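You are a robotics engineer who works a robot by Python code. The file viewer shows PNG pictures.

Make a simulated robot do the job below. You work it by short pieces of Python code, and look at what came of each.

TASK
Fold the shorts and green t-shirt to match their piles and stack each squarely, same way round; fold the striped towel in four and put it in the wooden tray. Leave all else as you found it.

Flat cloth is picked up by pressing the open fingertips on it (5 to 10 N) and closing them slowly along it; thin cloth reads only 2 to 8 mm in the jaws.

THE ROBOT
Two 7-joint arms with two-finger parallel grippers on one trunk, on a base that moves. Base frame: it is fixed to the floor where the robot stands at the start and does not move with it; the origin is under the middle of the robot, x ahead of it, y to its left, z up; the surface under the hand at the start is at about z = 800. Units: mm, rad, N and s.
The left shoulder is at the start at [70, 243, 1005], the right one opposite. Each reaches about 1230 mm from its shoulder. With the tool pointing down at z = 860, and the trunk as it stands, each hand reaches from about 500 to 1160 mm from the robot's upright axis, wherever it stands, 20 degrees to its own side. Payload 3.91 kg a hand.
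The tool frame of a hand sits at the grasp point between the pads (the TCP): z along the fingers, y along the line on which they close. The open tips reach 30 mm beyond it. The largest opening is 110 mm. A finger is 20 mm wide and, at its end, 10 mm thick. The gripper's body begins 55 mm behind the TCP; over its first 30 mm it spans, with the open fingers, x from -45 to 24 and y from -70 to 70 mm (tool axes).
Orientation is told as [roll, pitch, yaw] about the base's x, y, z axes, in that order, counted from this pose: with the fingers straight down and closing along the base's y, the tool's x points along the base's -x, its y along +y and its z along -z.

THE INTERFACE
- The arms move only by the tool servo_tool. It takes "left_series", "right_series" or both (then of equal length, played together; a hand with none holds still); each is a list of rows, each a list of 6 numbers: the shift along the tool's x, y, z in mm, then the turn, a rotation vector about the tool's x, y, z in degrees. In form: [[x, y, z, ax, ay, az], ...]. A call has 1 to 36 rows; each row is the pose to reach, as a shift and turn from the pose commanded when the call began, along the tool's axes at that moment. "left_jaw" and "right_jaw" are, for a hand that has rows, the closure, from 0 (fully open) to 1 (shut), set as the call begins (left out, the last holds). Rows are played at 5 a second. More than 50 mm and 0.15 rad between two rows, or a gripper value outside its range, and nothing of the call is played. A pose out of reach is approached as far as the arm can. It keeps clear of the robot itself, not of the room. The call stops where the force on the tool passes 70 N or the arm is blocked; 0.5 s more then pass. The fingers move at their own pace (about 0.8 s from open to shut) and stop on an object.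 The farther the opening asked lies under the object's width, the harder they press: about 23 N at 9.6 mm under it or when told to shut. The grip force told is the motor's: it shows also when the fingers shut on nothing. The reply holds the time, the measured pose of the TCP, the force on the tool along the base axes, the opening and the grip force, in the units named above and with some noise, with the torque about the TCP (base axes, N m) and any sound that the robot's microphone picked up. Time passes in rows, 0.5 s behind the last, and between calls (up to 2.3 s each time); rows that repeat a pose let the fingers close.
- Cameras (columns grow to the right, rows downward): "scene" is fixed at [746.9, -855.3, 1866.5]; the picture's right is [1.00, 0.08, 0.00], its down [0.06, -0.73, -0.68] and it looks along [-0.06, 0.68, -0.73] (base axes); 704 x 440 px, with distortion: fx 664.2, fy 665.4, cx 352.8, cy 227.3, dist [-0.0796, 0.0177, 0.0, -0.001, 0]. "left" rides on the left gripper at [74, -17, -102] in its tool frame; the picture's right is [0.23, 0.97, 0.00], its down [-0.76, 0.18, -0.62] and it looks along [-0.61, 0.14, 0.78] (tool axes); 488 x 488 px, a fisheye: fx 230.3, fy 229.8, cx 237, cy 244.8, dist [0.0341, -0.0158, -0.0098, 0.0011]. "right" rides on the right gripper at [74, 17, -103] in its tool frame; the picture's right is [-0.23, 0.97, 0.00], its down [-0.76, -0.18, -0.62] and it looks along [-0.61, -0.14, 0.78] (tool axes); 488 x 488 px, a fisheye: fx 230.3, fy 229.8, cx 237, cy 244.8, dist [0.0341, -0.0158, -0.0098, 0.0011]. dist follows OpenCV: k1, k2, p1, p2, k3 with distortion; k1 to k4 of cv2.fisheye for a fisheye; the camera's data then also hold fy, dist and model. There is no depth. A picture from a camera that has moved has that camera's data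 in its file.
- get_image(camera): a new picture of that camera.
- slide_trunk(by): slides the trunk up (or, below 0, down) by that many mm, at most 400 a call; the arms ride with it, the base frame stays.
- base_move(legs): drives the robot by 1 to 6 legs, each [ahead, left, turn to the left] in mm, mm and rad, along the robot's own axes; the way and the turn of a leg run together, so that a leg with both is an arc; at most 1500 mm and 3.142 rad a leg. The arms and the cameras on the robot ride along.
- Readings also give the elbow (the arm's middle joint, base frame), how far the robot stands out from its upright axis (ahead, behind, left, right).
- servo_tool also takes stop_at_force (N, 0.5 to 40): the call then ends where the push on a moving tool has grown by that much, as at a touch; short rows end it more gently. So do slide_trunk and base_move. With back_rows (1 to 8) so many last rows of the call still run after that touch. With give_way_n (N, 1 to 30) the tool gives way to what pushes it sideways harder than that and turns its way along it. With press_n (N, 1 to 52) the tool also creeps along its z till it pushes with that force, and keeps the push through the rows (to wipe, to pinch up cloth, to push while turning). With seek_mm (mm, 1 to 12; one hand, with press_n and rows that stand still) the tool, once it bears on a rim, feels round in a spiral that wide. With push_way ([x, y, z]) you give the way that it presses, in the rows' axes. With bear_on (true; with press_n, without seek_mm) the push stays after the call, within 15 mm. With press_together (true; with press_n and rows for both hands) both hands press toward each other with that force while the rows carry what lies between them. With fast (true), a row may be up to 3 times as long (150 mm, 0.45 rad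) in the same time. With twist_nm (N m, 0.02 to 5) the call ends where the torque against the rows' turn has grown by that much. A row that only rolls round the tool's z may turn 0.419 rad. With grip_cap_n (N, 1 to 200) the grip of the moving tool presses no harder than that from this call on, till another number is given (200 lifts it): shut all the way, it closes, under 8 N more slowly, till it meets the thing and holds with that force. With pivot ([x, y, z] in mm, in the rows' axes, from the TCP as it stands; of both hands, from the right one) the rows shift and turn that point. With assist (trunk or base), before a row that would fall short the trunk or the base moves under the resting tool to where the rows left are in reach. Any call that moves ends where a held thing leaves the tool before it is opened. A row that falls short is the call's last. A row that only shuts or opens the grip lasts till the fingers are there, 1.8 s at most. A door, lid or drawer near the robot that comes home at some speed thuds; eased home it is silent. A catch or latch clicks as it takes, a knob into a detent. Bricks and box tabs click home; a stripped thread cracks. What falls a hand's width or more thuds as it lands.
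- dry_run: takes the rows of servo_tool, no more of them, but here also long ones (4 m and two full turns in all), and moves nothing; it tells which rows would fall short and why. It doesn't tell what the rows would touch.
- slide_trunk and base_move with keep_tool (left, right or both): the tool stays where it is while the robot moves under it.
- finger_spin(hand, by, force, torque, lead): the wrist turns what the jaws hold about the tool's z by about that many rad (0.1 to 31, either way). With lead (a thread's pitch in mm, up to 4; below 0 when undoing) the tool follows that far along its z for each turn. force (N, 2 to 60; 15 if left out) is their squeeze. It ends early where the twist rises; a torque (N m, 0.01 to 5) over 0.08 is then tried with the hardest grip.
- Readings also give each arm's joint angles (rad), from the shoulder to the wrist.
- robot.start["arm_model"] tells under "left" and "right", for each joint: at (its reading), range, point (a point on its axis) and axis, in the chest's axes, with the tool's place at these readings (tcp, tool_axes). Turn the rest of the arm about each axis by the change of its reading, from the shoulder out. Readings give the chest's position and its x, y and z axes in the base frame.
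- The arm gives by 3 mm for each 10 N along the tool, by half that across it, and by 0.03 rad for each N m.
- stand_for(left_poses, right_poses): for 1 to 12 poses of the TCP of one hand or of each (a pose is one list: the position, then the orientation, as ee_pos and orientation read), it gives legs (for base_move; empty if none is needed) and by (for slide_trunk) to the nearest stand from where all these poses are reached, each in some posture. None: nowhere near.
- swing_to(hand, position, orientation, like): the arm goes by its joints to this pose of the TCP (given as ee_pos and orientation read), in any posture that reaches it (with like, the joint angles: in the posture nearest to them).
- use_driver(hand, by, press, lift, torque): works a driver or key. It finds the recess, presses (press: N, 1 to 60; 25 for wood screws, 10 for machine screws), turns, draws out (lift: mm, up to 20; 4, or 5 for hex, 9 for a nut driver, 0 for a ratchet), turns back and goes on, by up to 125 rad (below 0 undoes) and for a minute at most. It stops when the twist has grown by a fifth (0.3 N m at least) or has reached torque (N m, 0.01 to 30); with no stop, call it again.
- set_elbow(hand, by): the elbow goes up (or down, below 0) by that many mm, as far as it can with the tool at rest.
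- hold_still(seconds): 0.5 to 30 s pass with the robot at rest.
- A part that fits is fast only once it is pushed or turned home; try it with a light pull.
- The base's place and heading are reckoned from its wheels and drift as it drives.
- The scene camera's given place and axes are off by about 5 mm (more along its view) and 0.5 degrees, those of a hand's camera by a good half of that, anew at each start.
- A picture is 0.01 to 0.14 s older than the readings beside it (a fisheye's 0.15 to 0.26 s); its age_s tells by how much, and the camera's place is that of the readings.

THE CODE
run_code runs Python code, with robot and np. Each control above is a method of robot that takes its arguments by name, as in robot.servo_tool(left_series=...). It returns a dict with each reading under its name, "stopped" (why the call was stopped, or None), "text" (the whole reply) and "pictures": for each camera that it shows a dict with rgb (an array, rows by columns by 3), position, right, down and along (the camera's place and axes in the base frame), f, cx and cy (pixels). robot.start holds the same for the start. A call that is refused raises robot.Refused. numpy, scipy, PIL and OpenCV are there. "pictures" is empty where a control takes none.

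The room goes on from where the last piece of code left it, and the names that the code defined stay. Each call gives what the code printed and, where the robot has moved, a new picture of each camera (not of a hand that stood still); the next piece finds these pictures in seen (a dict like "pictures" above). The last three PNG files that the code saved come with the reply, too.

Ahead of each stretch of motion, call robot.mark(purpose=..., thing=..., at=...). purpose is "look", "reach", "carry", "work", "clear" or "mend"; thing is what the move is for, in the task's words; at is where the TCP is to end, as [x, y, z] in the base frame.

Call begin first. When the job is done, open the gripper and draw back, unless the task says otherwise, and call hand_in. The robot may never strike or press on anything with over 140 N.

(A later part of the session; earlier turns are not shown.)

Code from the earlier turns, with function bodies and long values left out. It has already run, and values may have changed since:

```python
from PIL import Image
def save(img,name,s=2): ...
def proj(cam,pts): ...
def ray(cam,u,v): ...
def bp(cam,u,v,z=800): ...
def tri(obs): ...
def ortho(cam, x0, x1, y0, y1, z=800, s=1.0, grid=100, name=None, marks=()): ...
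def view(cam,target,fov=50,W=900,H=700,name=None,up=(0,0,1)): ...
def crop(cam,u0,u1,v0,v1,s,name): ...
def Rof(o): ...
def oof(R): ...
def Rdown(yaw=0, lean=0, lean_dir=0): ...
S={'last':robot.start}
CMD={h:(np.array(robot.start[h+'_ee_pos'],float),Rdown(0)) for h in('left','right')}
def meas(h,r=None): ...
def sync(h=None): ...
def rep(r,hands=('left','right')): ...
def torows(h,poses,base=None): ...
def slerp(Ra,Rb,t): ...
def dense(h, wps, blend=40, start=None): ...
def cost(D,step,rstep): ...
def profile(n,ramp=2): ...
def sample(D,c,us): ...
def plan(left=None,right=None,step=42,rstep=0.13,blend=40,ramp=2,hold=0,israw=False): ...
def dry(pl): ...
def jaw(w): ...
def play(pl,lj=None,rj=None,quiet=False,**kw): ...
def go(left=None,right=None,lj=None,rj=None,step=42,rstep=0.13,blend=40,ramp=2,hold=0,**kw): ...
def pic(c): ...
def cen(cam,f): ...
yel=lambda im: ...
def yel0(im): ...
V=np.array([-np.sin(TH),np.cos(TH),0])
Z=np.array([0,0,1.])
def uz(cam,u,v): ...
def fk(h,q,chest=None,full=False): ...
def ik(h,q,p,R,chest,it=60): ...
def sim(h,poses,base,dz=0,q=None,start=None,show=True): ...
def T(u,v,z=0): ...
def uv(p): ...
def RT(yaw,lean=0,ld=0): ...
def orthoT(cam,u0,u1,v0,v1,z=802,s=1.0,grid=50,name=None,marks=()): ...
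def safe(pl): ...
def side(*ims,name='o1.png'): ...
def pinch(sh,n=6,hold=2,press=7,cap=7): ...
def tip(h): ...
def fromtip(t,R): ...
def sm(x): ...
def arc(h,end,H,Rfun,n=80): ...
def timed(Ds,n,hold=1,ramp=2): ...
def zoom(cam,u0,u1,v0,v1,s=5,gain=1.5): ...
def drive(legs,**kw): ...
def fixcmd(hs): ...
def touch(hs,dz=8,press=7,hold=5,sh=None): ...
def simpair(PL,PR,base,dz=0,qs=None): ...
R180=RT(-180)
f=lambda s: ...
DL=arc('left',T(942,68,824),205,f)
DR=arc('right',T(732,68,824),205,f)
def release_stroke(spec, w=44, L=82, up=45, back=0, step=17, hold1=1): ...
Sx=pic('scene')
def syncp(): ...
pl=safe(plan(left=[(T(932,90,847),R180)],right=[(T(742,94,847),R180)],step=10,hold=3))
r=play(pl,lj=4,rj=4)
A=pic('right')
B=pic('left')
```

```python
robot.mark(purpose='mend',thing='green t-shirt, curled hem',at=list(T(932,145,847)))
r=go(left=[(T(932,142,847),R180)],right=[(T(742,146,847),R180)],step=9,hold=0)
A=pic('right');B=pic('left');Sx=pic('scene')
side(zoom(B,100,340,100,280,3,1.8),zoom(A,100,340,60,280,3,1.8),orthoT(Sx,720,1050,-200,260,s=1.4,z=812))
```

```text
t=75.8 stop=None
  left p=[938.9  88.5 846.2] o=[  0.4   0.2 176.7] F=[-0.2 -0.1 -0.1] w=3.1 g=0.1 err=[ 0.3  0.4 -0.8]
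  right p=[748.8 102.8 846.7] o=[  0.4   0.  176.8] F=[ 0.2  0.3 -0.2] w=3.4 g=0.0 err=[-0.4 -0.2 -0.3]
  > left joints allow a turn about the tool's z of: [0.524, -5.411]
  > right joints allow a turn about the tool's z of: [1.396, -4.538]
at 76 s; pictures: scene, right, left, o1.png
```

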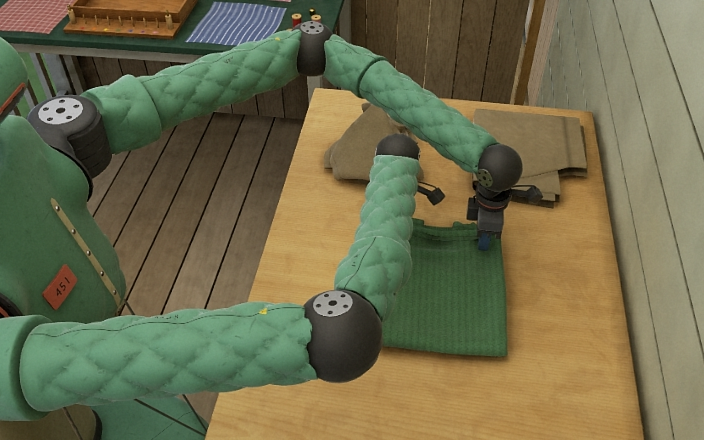

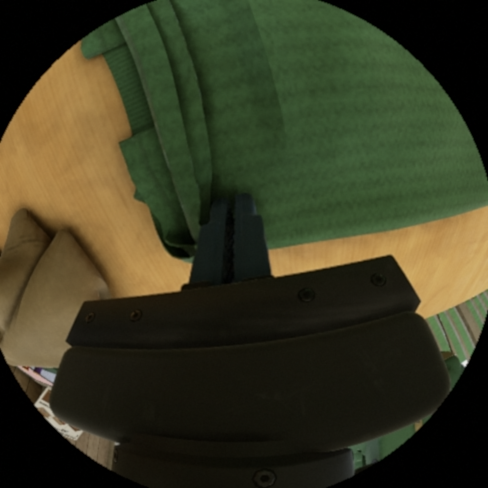

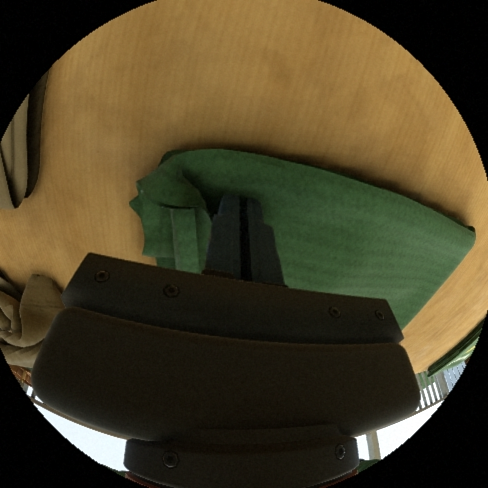

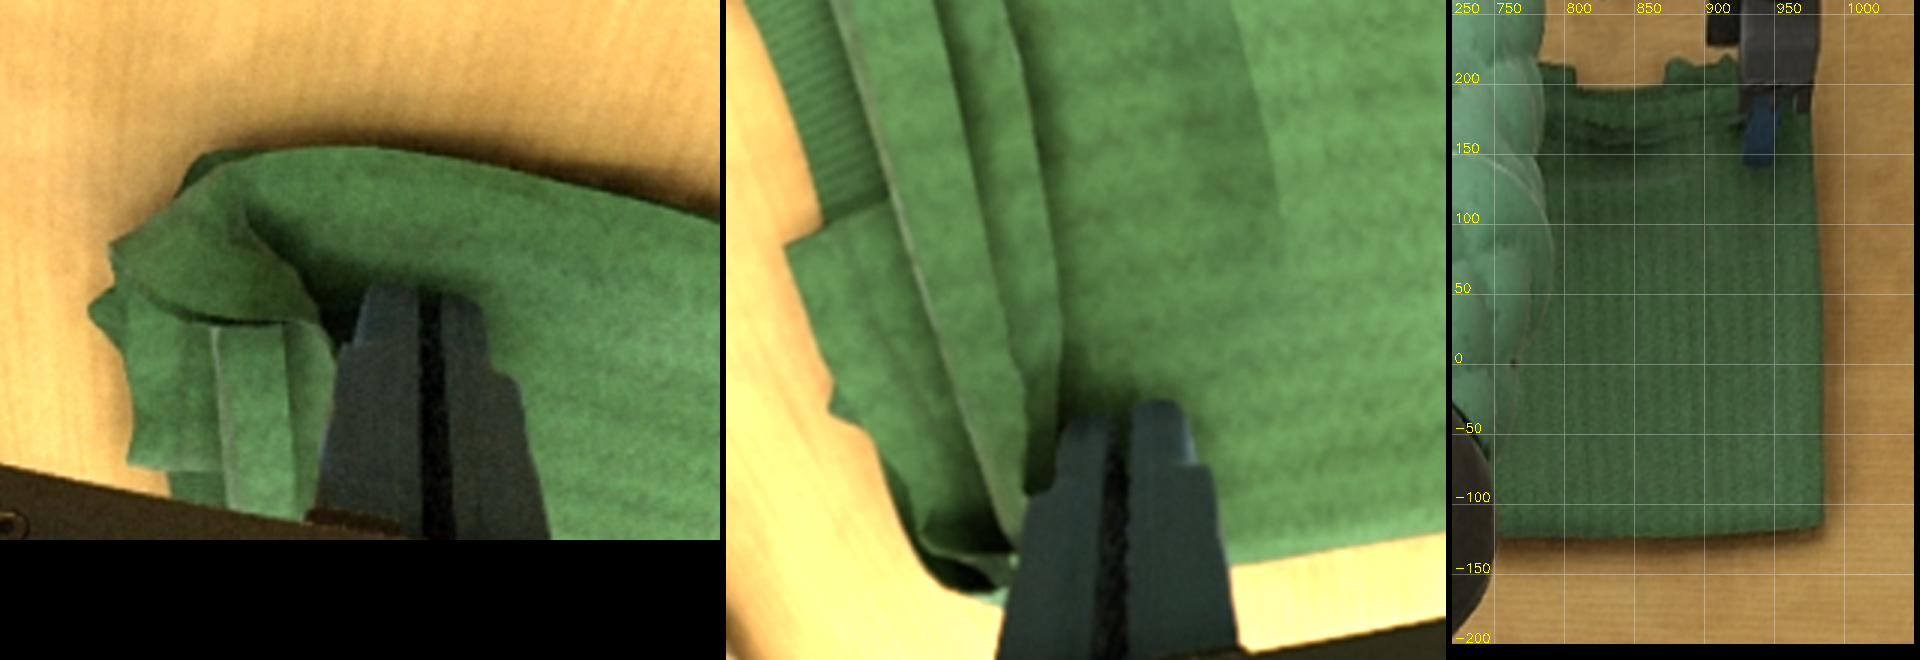

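```python
robot.mark(purpose='mend',thing='green t-shirt, curled hem',at=list(T(938,150,890)))
r=go(left=[(T(932,212,847),R180),(T(935,218,888),R180),(T(938,150,890),R180)],right=[(T(742,214,847),R180),(T(739,220,888),R180),(T(736,150,890),R180)],step=14,blend=12,hold=1)
A=pic('right');B=pic('left');Sx=pic('scene')
side(orthoT(A,670,900,50,260,s=2.8,z=810),orthoT(B,830,1030,50,260,s=2.8,z=810),orthoT(Sx,720,1050,-200,260,s=1.4,z=812))
```

```text
t=79.7 stop=None
  left p=[945.1  96.2 889.1] o=[  0.4   0.2 176.8] F=[ 0.   0.1 -0.1] w=3.1 g=0.0 err=[ 0.   0.4 -0.9]
  right p=[743.5 108.  889.3] o=[  0.4   0.  176.8] F=[0.  0.6 0. ] w=3.4 g=0.1 err=[ 0.1  0.6 -0.7]
  > left joints allow a turn about the tool's z of: [0.349, -5.411]
  > right joints allow a turn about the tool's z of: [1.396, -4.538]
at 80 s; pictures: scene, right, left, o1.png
```

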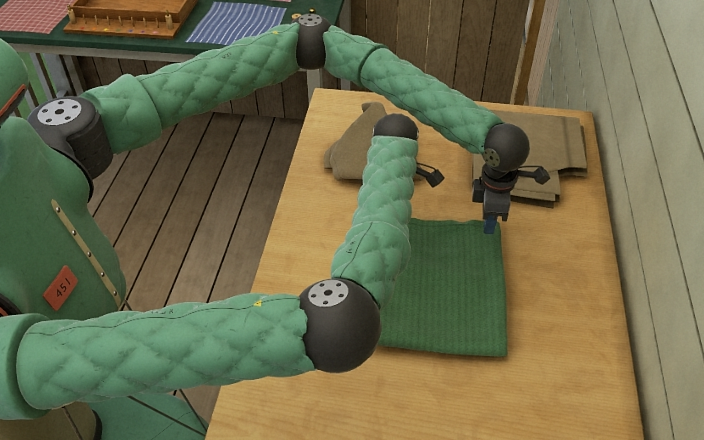

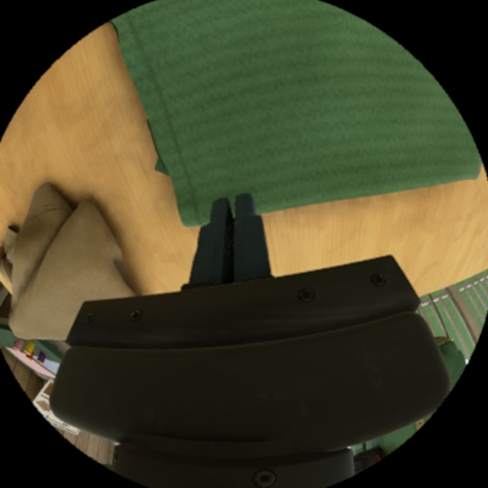

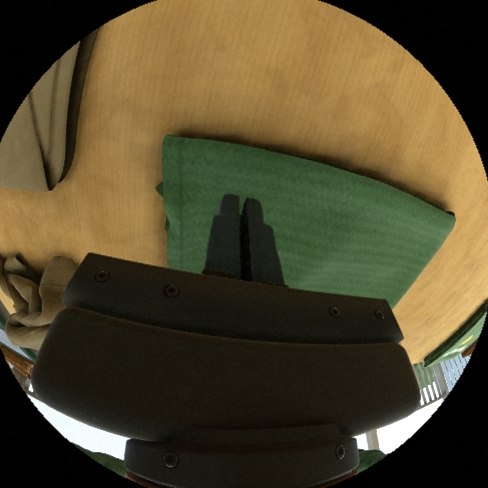

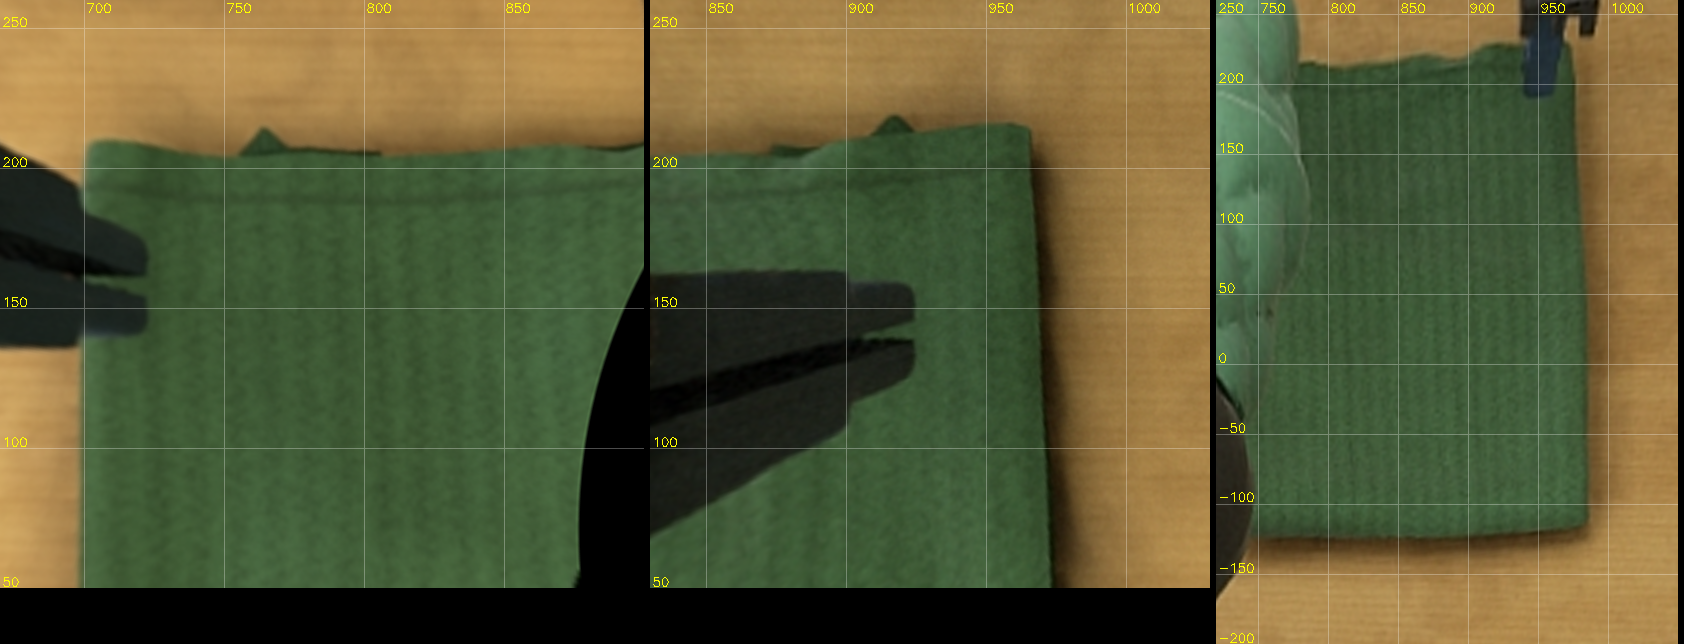

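```python
robot.mark(purpose='reach',thing='folded green t-shirt, shoulders',at=list(T(936,139,840)))
r=go(left=[(T(936,139,858),R180)],right=[(T(732,139,858),R180)],lj=58,rj=58,step=9,hold=0)
r=touch(['left','right'],dz=12,hold=4)
r=pinch({'left':-V*18,'right':-V*18},n=4,hold=4,cap=30);fixcmd(['left','right'])
print(uv(tip('left')),uv(tip('right')))
A=pic('right');B=pic('left');Sx=pic('scene')
side(zoom(B,100,340,100,280,3,1.8),zoom(A,100,340,60,280,3,1.8),orthoT(Sx,720,1050,-200,260,s=1.4,z=812))
```

```text
t=81.3 stop=None
  left p=[942.5  85.1 857. ] o=[  0.2   0.  176.8] F=[-0.2 -0.1  0.1] w=57.5 g=0.0 err=[ 0.1  0.2 -1. ]
  right p=[738.6  96.9 857.6] o=[ 5.000e-01 -1.000e-01  1.768e+02] F=[ 0.6  0.4 -0.2] w=58.2 g=0.0 err=[-0.2  0.3 -0.4]
  > left joints allow a turn about the tool's z of: [0.524, -5.411]
  > right joints allow a turn about the tool's z of: [1.396, -4.538]
t=83.1 stop=None
  left p=[943.   84.5 838.9] o=[3.000e-01 1.000e-01 1.768e+02] F=[ 0.3 -0.8  6.4] w=57.4 g=0.0 err=[ 0.6 -0.4 -7.1]
  right p=[738.3  96.3 838.6] o=[ 6.000e-01 -1.000e-01  1.768e+02] F=[0.1 0.6 6.9] w=58.0 g=0.0 err=[-0.5 -0.3 -7.4]
  > left joints allow a turn about the tool's z of: [0.524, -5.411]
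  > right joints allow a turn about the tool's z of: [1.396, -4.538]
t=84.9 stop=None
  left p=[941.5  67.  838.6] o=[0.000e+00 1.000e-01 1.765e+02] F=[0.4 0.6 7.3] w=7.3 g=11.4 err=[-0.5  0.5 -0.3]
  right p=[738.   78.7 839.3] o=[  0.2   0.3 176.7] F=[1.2 2.  7.8] w=8.4 g=23.0 err=[0.7 0.4 0.7]
  > left joints allow a turn about the tool's z of: [0.524, -5.411]
  > right joints allow a turn about the tool's z of: [1.396, -4.538]
[936.08203054 121.0854331 ] [732.24597174 121.05175286]
at 85 s; pictures: scene, right, left, o1.png
```

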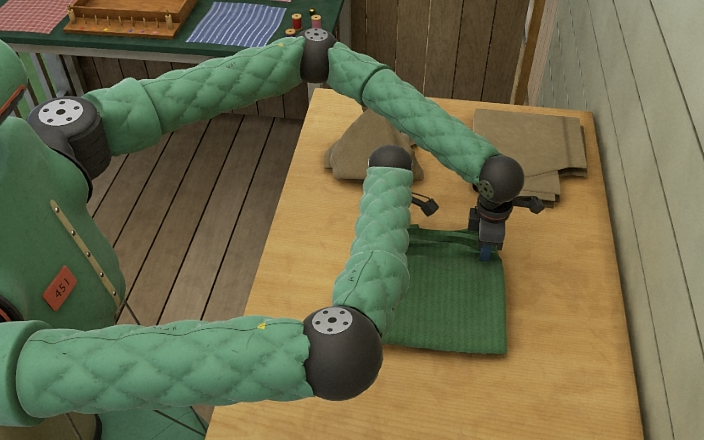

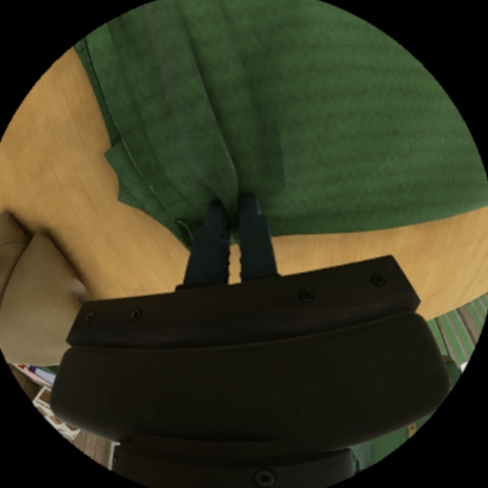

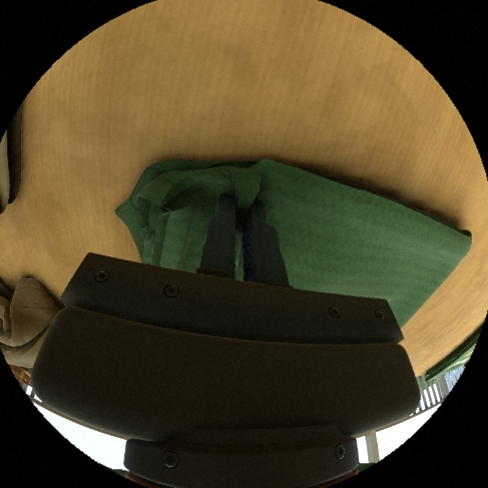

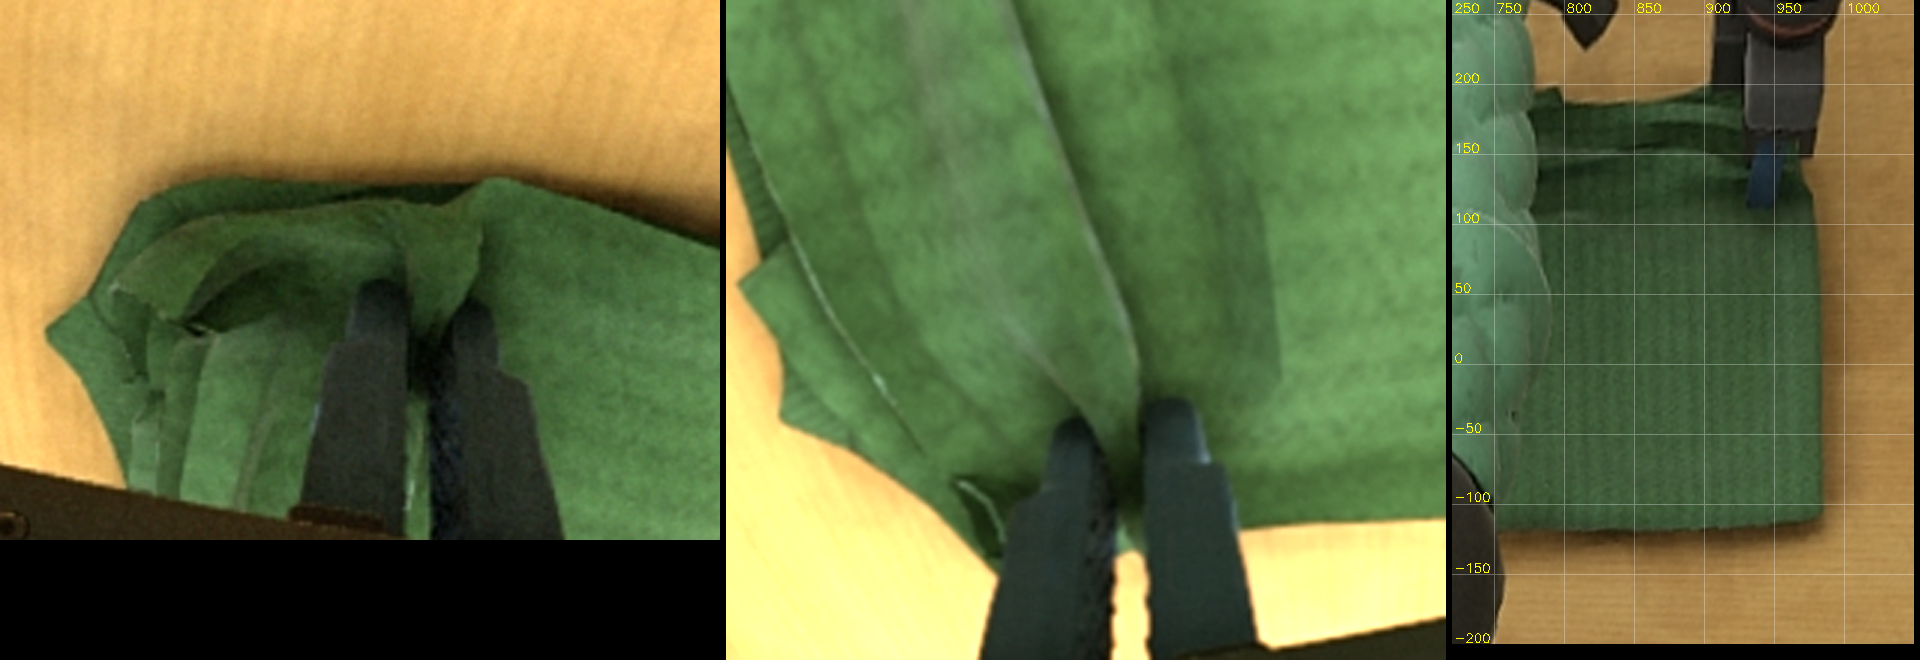

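```python
robot.mark(purpose='mend',thing='green t-shirt, hem level with the shoulders',at=list(T(936,107,839)))
for h in CMD: CMD[h]=(meas(h)[0],R180)
pl={h:[(CMD[h][0]-V*14*min(1,(i+1)/3),R180) for i in range(5)] for h in CMD}
r=play(pl,lj=58,rj=58,press_n=4);fixcmd(['left','right'])
r=go(left=[(T(936,115,862),R180),(T(936,145,875),R180)],right=[(T(732,115,862),R180),(T(732,145,875),R180)],step=14,blend=10,hold=1)
A=pic('right');B=pic('left');Sx=pic('scene')
side(orthoT(A,670,900,30,240,s=2.8,z=806),orthoT(B,830,1030,30,240,s=2.8,z=806),orthoT(Sx,720,1050,-200,260,s=1.4,z=812))
```

```text
t=86.5 stop=None
  left p=[940.7  53.5 839.3] o=[  0.    0.2 176.6] F=[-0.1  2.1  5.4] w=57.0 g=0.0 err=[0.  0.5 0.7]
  right p=[736.6  65.2 838.8] o=[  0.3   0.4 176.6] F=[0.1 1.1 4.2] w=57.5 g=0.1 err=[-0.6  0.5 -0.5]
  > left joints allow a turn about the tool's z of: [0.524, -5.411]
  > right joints allow a turn about the tool's z of: [1.396, -4.538]
t=88.3 stop=None
  left p=[942.7  90.2 873.9] o=[0.000e+00 1.000e-01 1.766e+02] F=[ 0.2 -0.2  0. ] w=57.5 g=0.0 err=[-0.1 -0.7 -1.1]
  right p=[739.5 102.  874.5] o=[  0.3   0.3 176.7] F=[ 0.4  0.4 -0.1] w=58.0 g=0.0 err=[ 0.4 -0.6 -0.5]
  > left joints allow a turn about the tool's z of: [0.524, -5.411]
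  > right joints allow a turn about the tool's z of: [1.396, -4.538]
at 88 s; pictures: scene, right, left, o1.png
```

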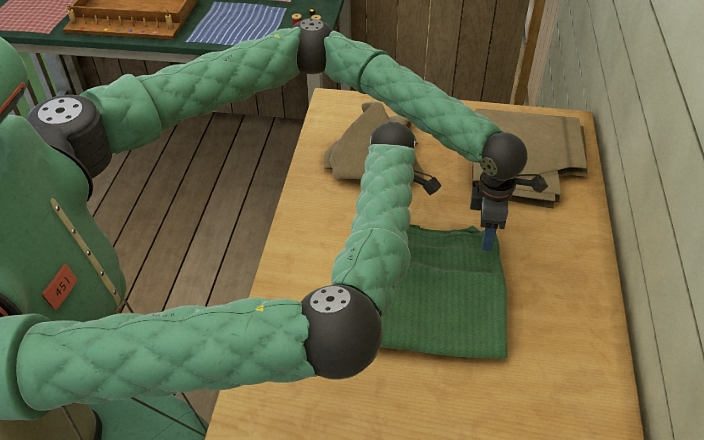

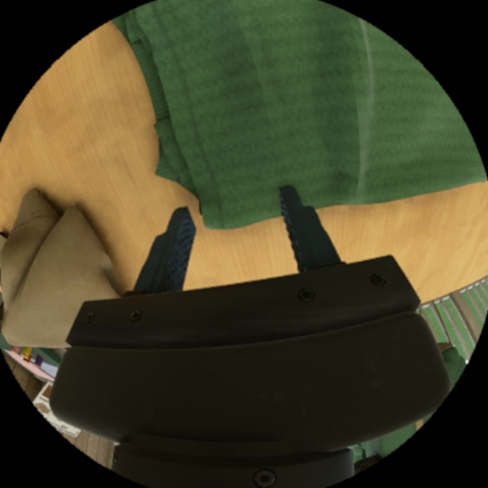

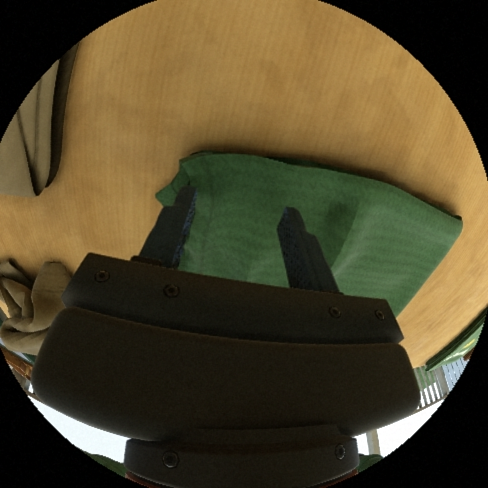

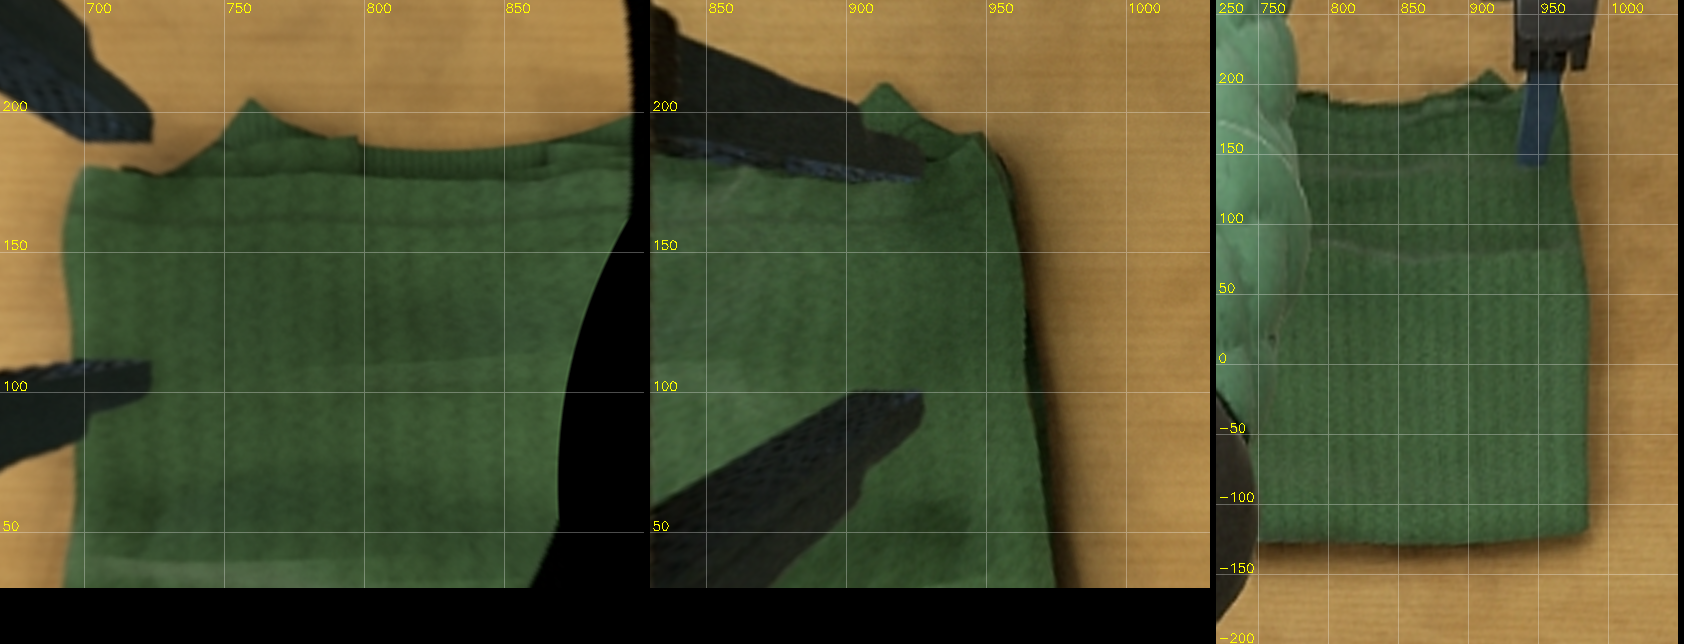

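```python
RLn=RT(-180,10,-90)
robot.mark(purpose='reach',thing='folded green t-shirt, shoulders',at=list(T(931,166,839)))
r=go(left=[fromtip(T(931,162.5,822),RLn)],right=[fromtip(T(741,158.5,822),RLn)],lj=52,rj=52,step=10,rstep=.06,hold=0)
r=touch(['left','right'],dz=7,hold=4,press=8)
A=pic('right');B=pic('left');i1=[zoom(B,120,320,130,280,3,1.8),zoom(A,120,320,130,280,3,1.8)]
r=pinch({'left':-V*19,'right':-V*19},n=12,hold=0,cap=7,press=8)
A=pic('right');B=pic('left');i2=[zoom(B,120,320,130,280,3,1.8),zoom(A,120,320,130,280,3,1.8)]
r=pinch({'left':-V*0,'right':-V*0},n=1,hold=3,cap=30,press=8);fixcmd(['left','right'])
A=pic('right');B=pic('left');i3=[zoom(B,120,320,130,280,3,1.8),zoom(A,120,320,130,280,3,1.8)]
Image.fromarray(np.vstack([np.hstack(i) for i in(i1,i2,i3)])).save('o1.png')
print(uv(tip('left')),uv(tip('right')))
```

```text
t=89.9 stop=None
  left p=[939.6 113.5 851.4] o=[ 10.3   0.  176.6] F=[ 0.2 -0.2  0.3] w=51.7 g=0.0 err=[ 0.5 -0.3 -0.1]
  right p=[749.7 119.9 850.7] o=[ 10.3   0.  176.6] F=[ 0.4  0.7 -0.1] w=51.9 g=0.0 err=[ 0.5 -0.9 -0.8]
  > left joints allow a turn about the tool's z of: [0.349, -5.585]
  > right joints allow a turn about the tool's z of: [1.571, -4.538]
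t=91.3 stop=None
  left p=[939.1 110.8 837.8] o=[  9.9   0.  176.6] F=[-0.5  1.2  8.8] w=51.5 g=0.1 err=[ 0.1 -1.8 -6.9]
  right p=[749.2 117.6 837.4] o=[  9.8   0.2 176.7] F=[-0.2  2.   7.4] w=51.9 g=0.1 err=[ 0.1 -2.  -7.3]
  > left joints allow a turn about the tool's z of: [0.349, -5.585]
  > right joints allow a turn about the tool's z of: [1.571, -4.538]
t=94.3 stop=None
  left p=[938.   91.4 836.4] o=[ 10.3   0.2 176.9] F=[-1.   1.9  7. ] w=21.1 g=3.7 err=[-0.  -0.4 -1.4]
  right p=[748.   98.7 835.6] o=[ 10.    0.2 177. ] F=[1.5 1.9 6.7] w=19.7 g=4.0 err=[-0.1  0.1 -1.8]
  > left joints allow a turn about the tool's z of: [0.349, -5.585]
  > right joints allow a turn about the tool's z of: [1.396, -4.538]
t=95.9 stop=None
  left p=[938.4  90.4 837.9] o=[ 10.7   0.  176.9] F=[-0.1 -1.9  9. ] w=7.7 g=19.0 err=[ 0.4 -1.   1.5]
  right p=[748.7  98.8 836. ] o=[ 10.3   0.  176.8] F=[0.3 2.3 7.1] w=9.0 g=23.1 err=[0.7 0.1 0.4]
  > left joints allow a turn about the tool's z of: [0.349, -5.585]
  > right joints allow a turn about the tool's z of: [1.396, -4.538]
[931.64017267 138.61422177] [741.77119224 136.13973392]
at 96 s; pictures: scene, right, left, o1.png
```

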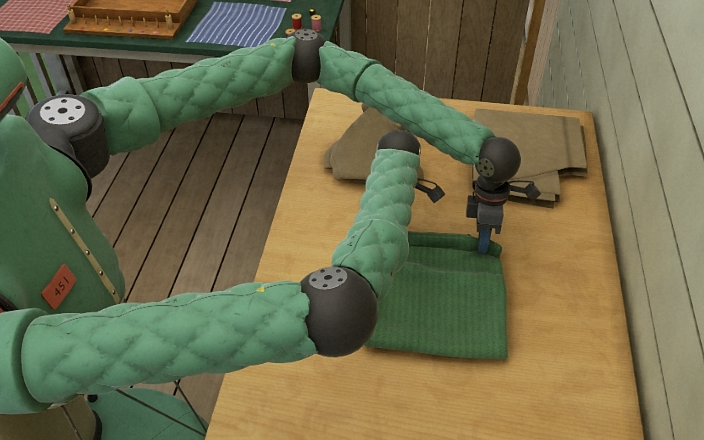

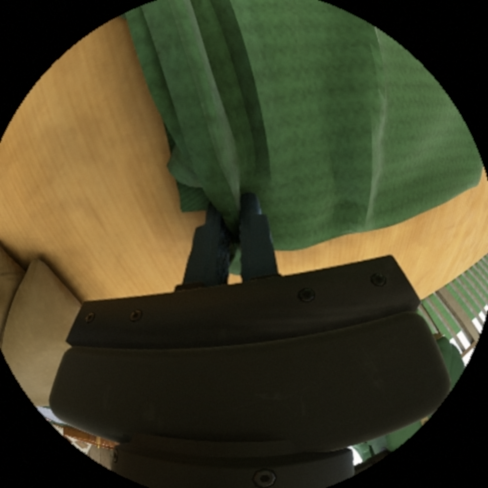

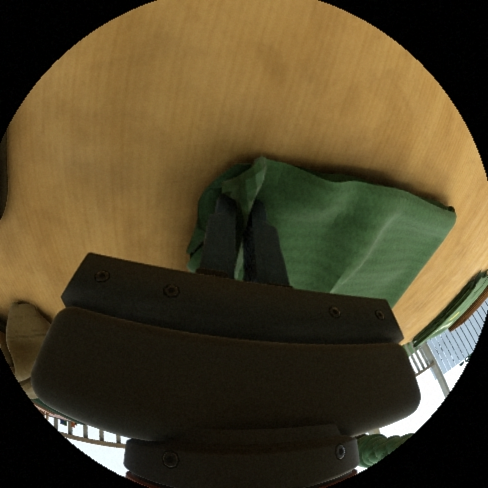

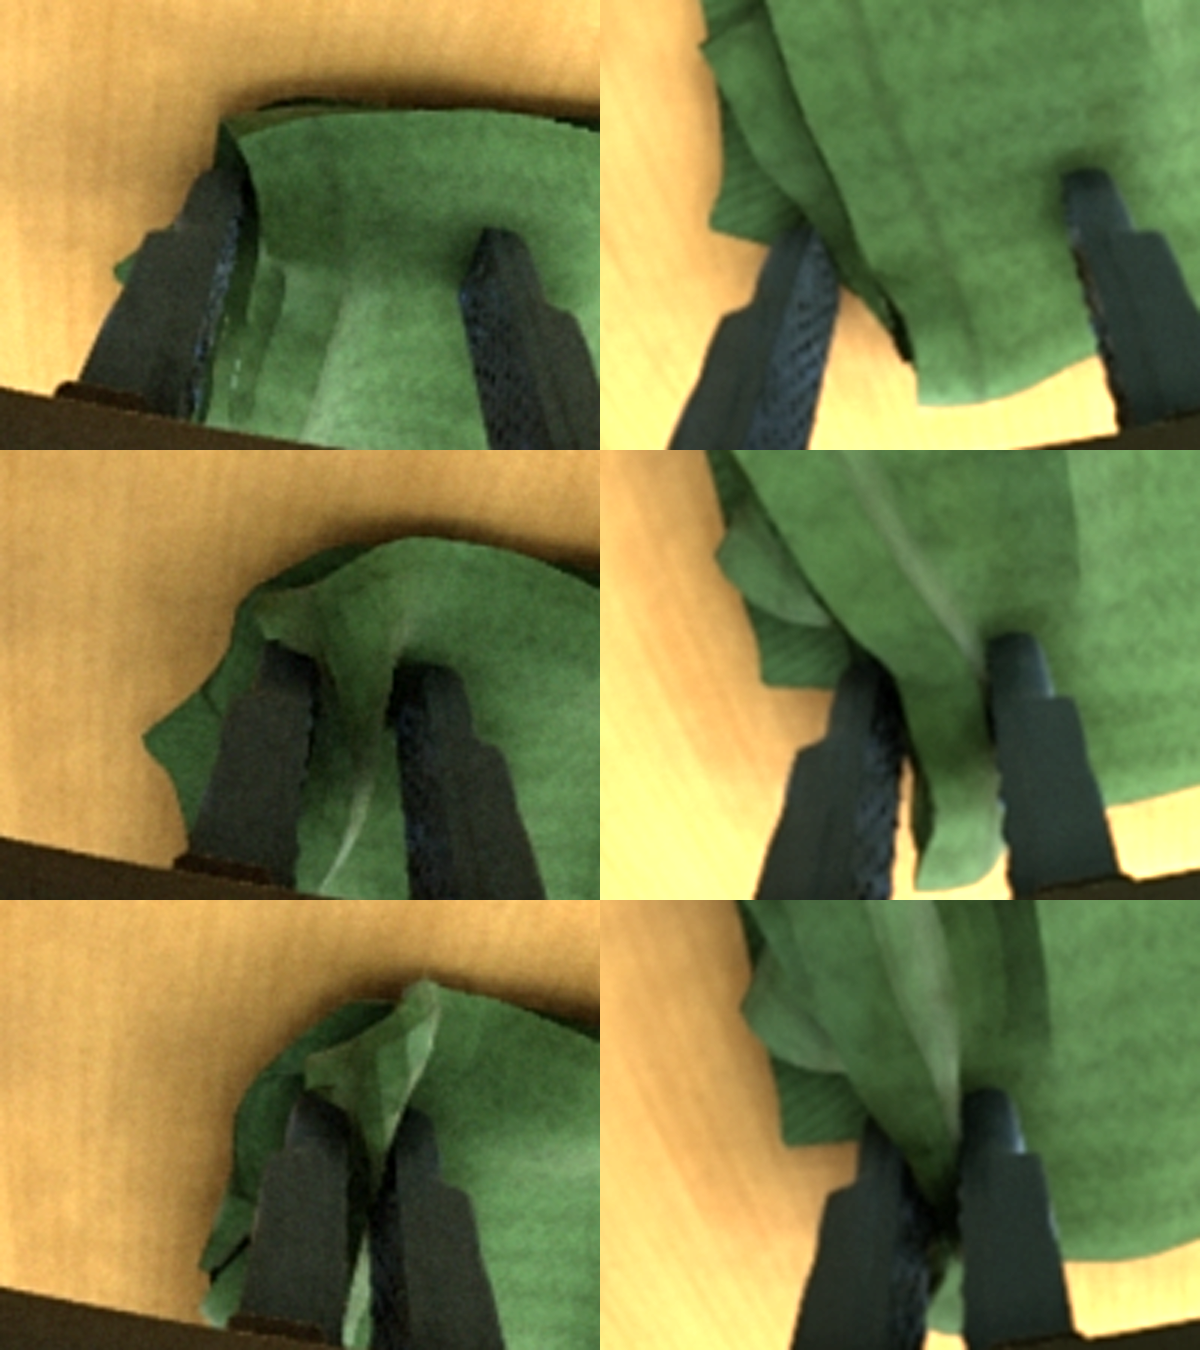

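```python
robot.mark(purpose='carry',thing='folded green t-shirt',at=list(T(931,135,885)))
tl,tr=tip('left'),tip('right')
r=go(left=[fromtip(tl+Z*50-V*6,R180)],right=[fromtip(tr+Z*50-V*6,R180)],lj=0,rj=0,step=12,rstep=.06,hold=1,grip_cap_n=200)
A=pic('right');B=pic('left');Sx=pic('scene')
side(zoom(B,100,340,100,280,3,1.8),zoom(A,100,340,60,280,3,1.8),zoom(Sx,380,540,190,370,3,1.4))
```

```text
t=98.0 stop=None
  left p=[937.5  80.4 884.3] o=[  0.4  -0.3 176.7] F=[-0.6 -0.1 -0.4] w=7.1 g=18.0 err=[-0.2  1.6 -1.5]
  right p=[748.   87.  883.7] o=[  0.    0.2 176.8] F=[ 0.7  0.3 -0.2] w=8.4 g=22.2 err=[-0.  -0.2 -0.6]
  > left joints allow a turn about the tool's z of: [0.524, -5.411]
  > right joints allow a turn about the tool's z of: [1.396, -4.538]
at 98 s; pictures: scene, right, left, o1.png
```

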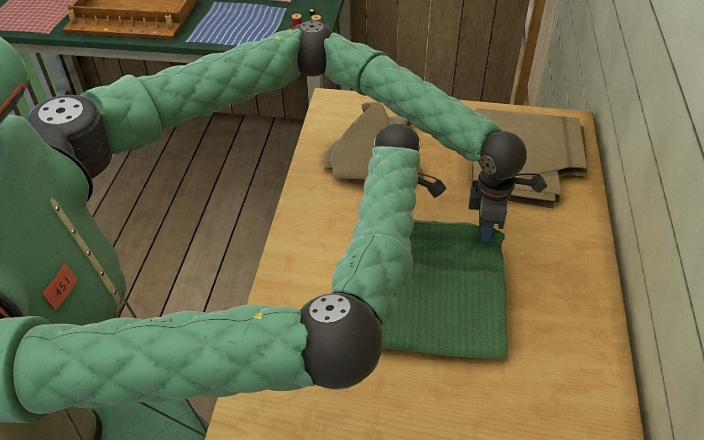

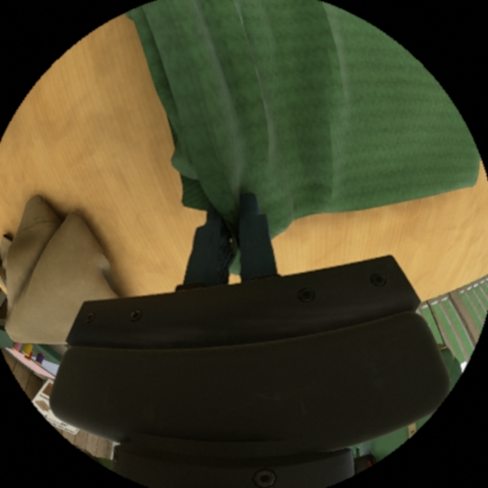

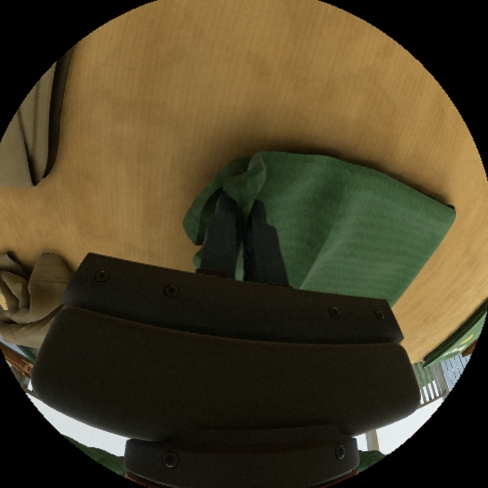

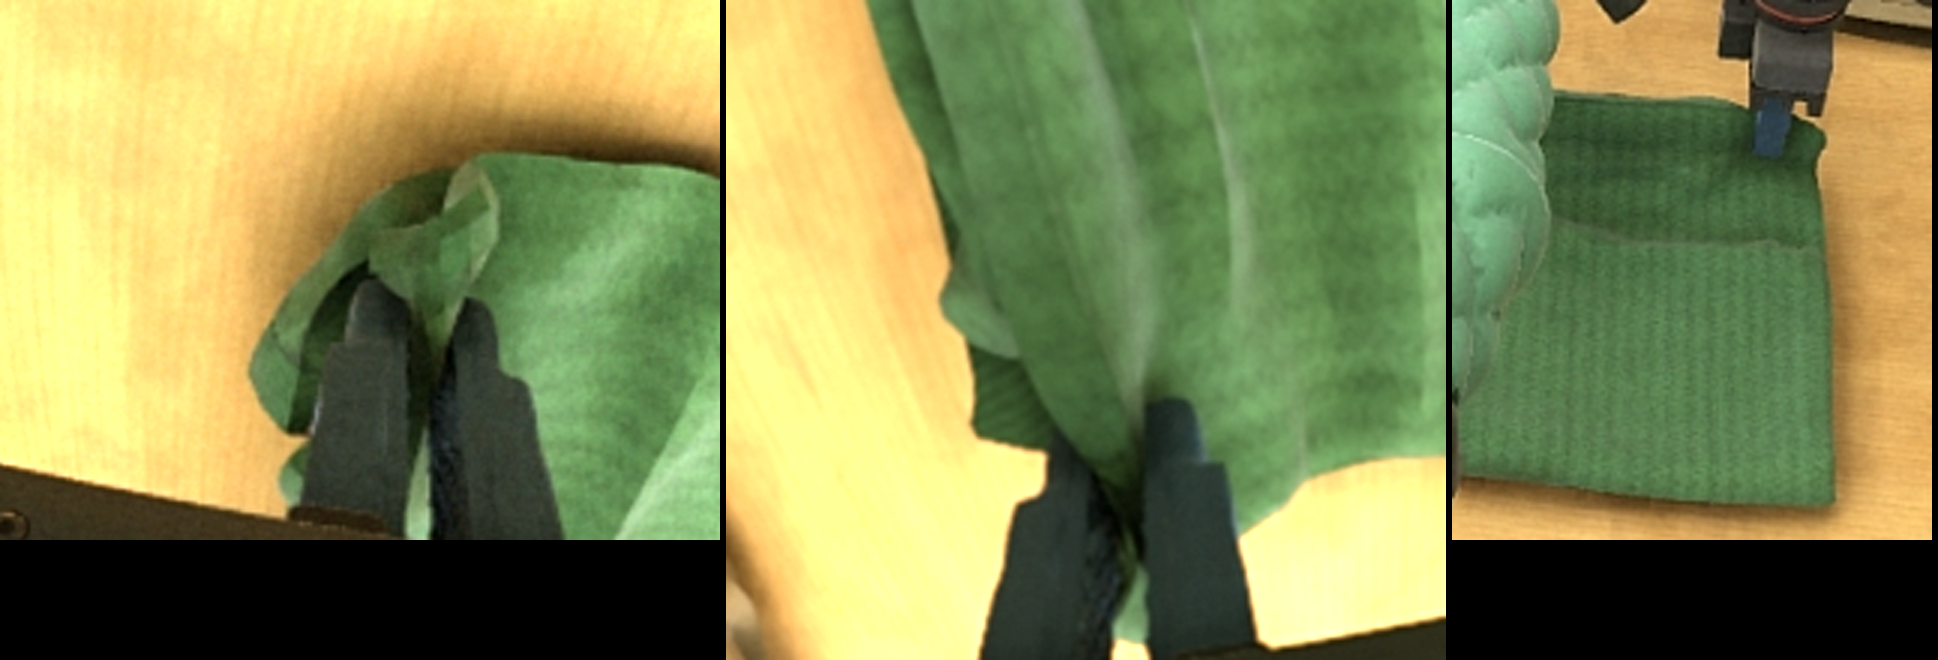

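```python
def pair(M,al,d,lean=0,ld=0,yaw0=-180):
    # M: midpoint of the tips; al: table-frame azimuth of right->left; returns (left,right) poses
    e=T(np.cos(np.radians(al)),np.sin(np.radians(al)));R=RT(yaw0+al,lean,ld)
    return fromtip(np.asarray(M)+e*d/2,R),fromtip(np.asarray(M)-e*d/2,R)
def pairpath(keys,d,n=60,yaw0=-180):
    from scipy.interpolate import PchipInterpolator as PI
    K=np.array([np.r_[k[0],k[1:]] for k in keys],float)
    s=np.r_[0,np.cumsum(np.maximum(np.linalg.norm(np.diff(K[:,:3],axis=0),axis=1),np.abs(np.diff(K[:,3]))*4)+1e-3)]
    Q=PI(s,K)(np.linspace(0,s[-1],n))
    Ps=[pair(q[:3],q[3],d if np.isscalar(d) else d[0]+(d[1]-d[0])*i/(n-1),*(q[4:6] if len(q)>4 else()),yaw0=yaw0) for i,q in enumerate(Q)]
    return [p[0] for p in Ps],[p[1] for p in Ps]
M0=(tip('left')+tip('right'))/2;dd=np.linalg.norm(tip('left')-tip('right'));print(uv(M0),M0,dd)
DL,DR=pairpath([(M0,0),(T(836,65,990),0),(T(836,-70,1085),0),(T(790,-160,1140),25),(np.array([600,-288,1148]),91.6)],dd)
pl=safe(plan(DL,DR,israw=True,step=32,rstep=.09,ramp=3))
robot.mark(purpose='carry',thing='folded green t-shirt',at=[490,-695,1178])
r=play(pl)
```

```text
[836.70568245 131.37697785] [842.88085889  82.99498226 855.05304966] 189.89154090128906
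t=108.5 stop=None
  left p=[ 602.3 -190.5 1177.2] o=[ -0.2  -0.2 -92. ] F=[ 0.  -0.6 -0.7] w=7.0 g=17.5 err=[-0.5  2.6 -0.8]
  right p=[ 595.2 -382.2 1178.8] o=[  0.    0.  -91.8] F=[ 0.3  1.  -0.7] w=7.8 g=20.6 err=[-2.   0.7  0.8]
  > left joints allow a turn about the tool's z of: [2.967, -3.84]
  > right joints allow a turn about the tool's z of: [3.665, -2.967]
at 109 s; pictures: scene, right, left
```

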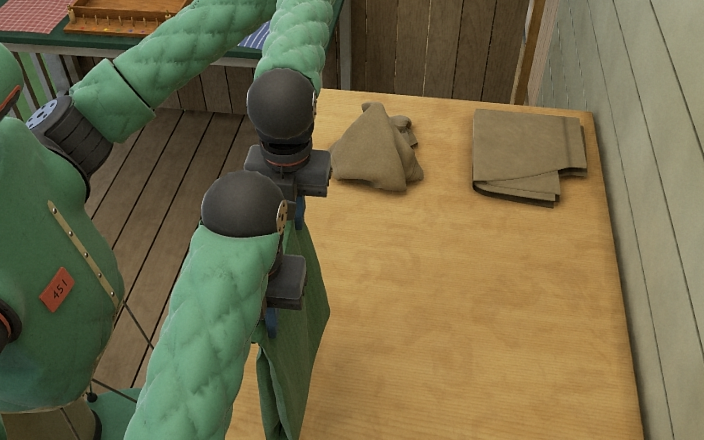

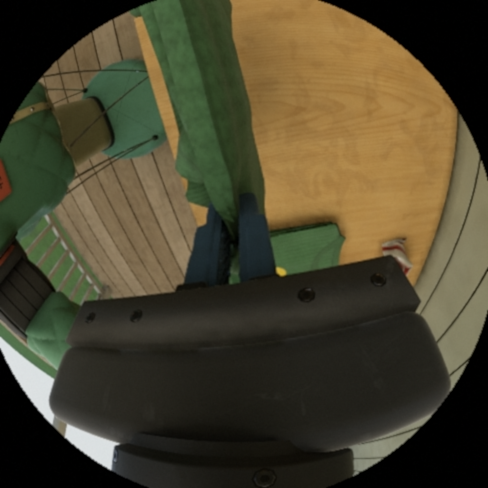

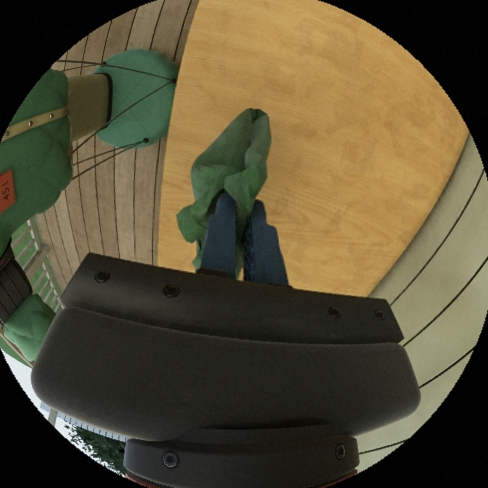

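```python
A=pic('right');B=pic('left');Sx=pic('scene')
side(zoom(B,130,340,80,290,3,1.5),zoom(Sx,220,360,190,440,3,1.4),name='o2.png')
print(S['last']['robot x, y, heading'])
robot.mark(purpose='carry',thing='folded green t-shirt',at=[490,-695,1178])
drive([[-112,-502,0]])
A=pic('right');B=pic('left')
side(ortho(A,350,900,-1080,-560,z=828,s=1.6,grid=50),ortho(B,350,900,-1080,-560,z=828,s=1.6,grid=50))
```

```text
[70.6, -218.5, 0.004]
t=112.8 stop=None
  left p=[ 490.8 -694.7 1177.2] o=[ -0.2  -0.1 -91.4] F=[-0.3 -0.4 -0.9] w=7.0 g=16.7 err=[0. 0. 0.]
  right p=[ 484.7 -885.6 1179.1] o=[  0.    0.  -91.6] F=[ 0.   0.9 -0.6] w=7.8 g=20.6 err=[0. 0. 0.]
  base [-42.5, -725.4, 0.003]
at 113 s; pictures: scene, right, left, o2.png, o1.png
```

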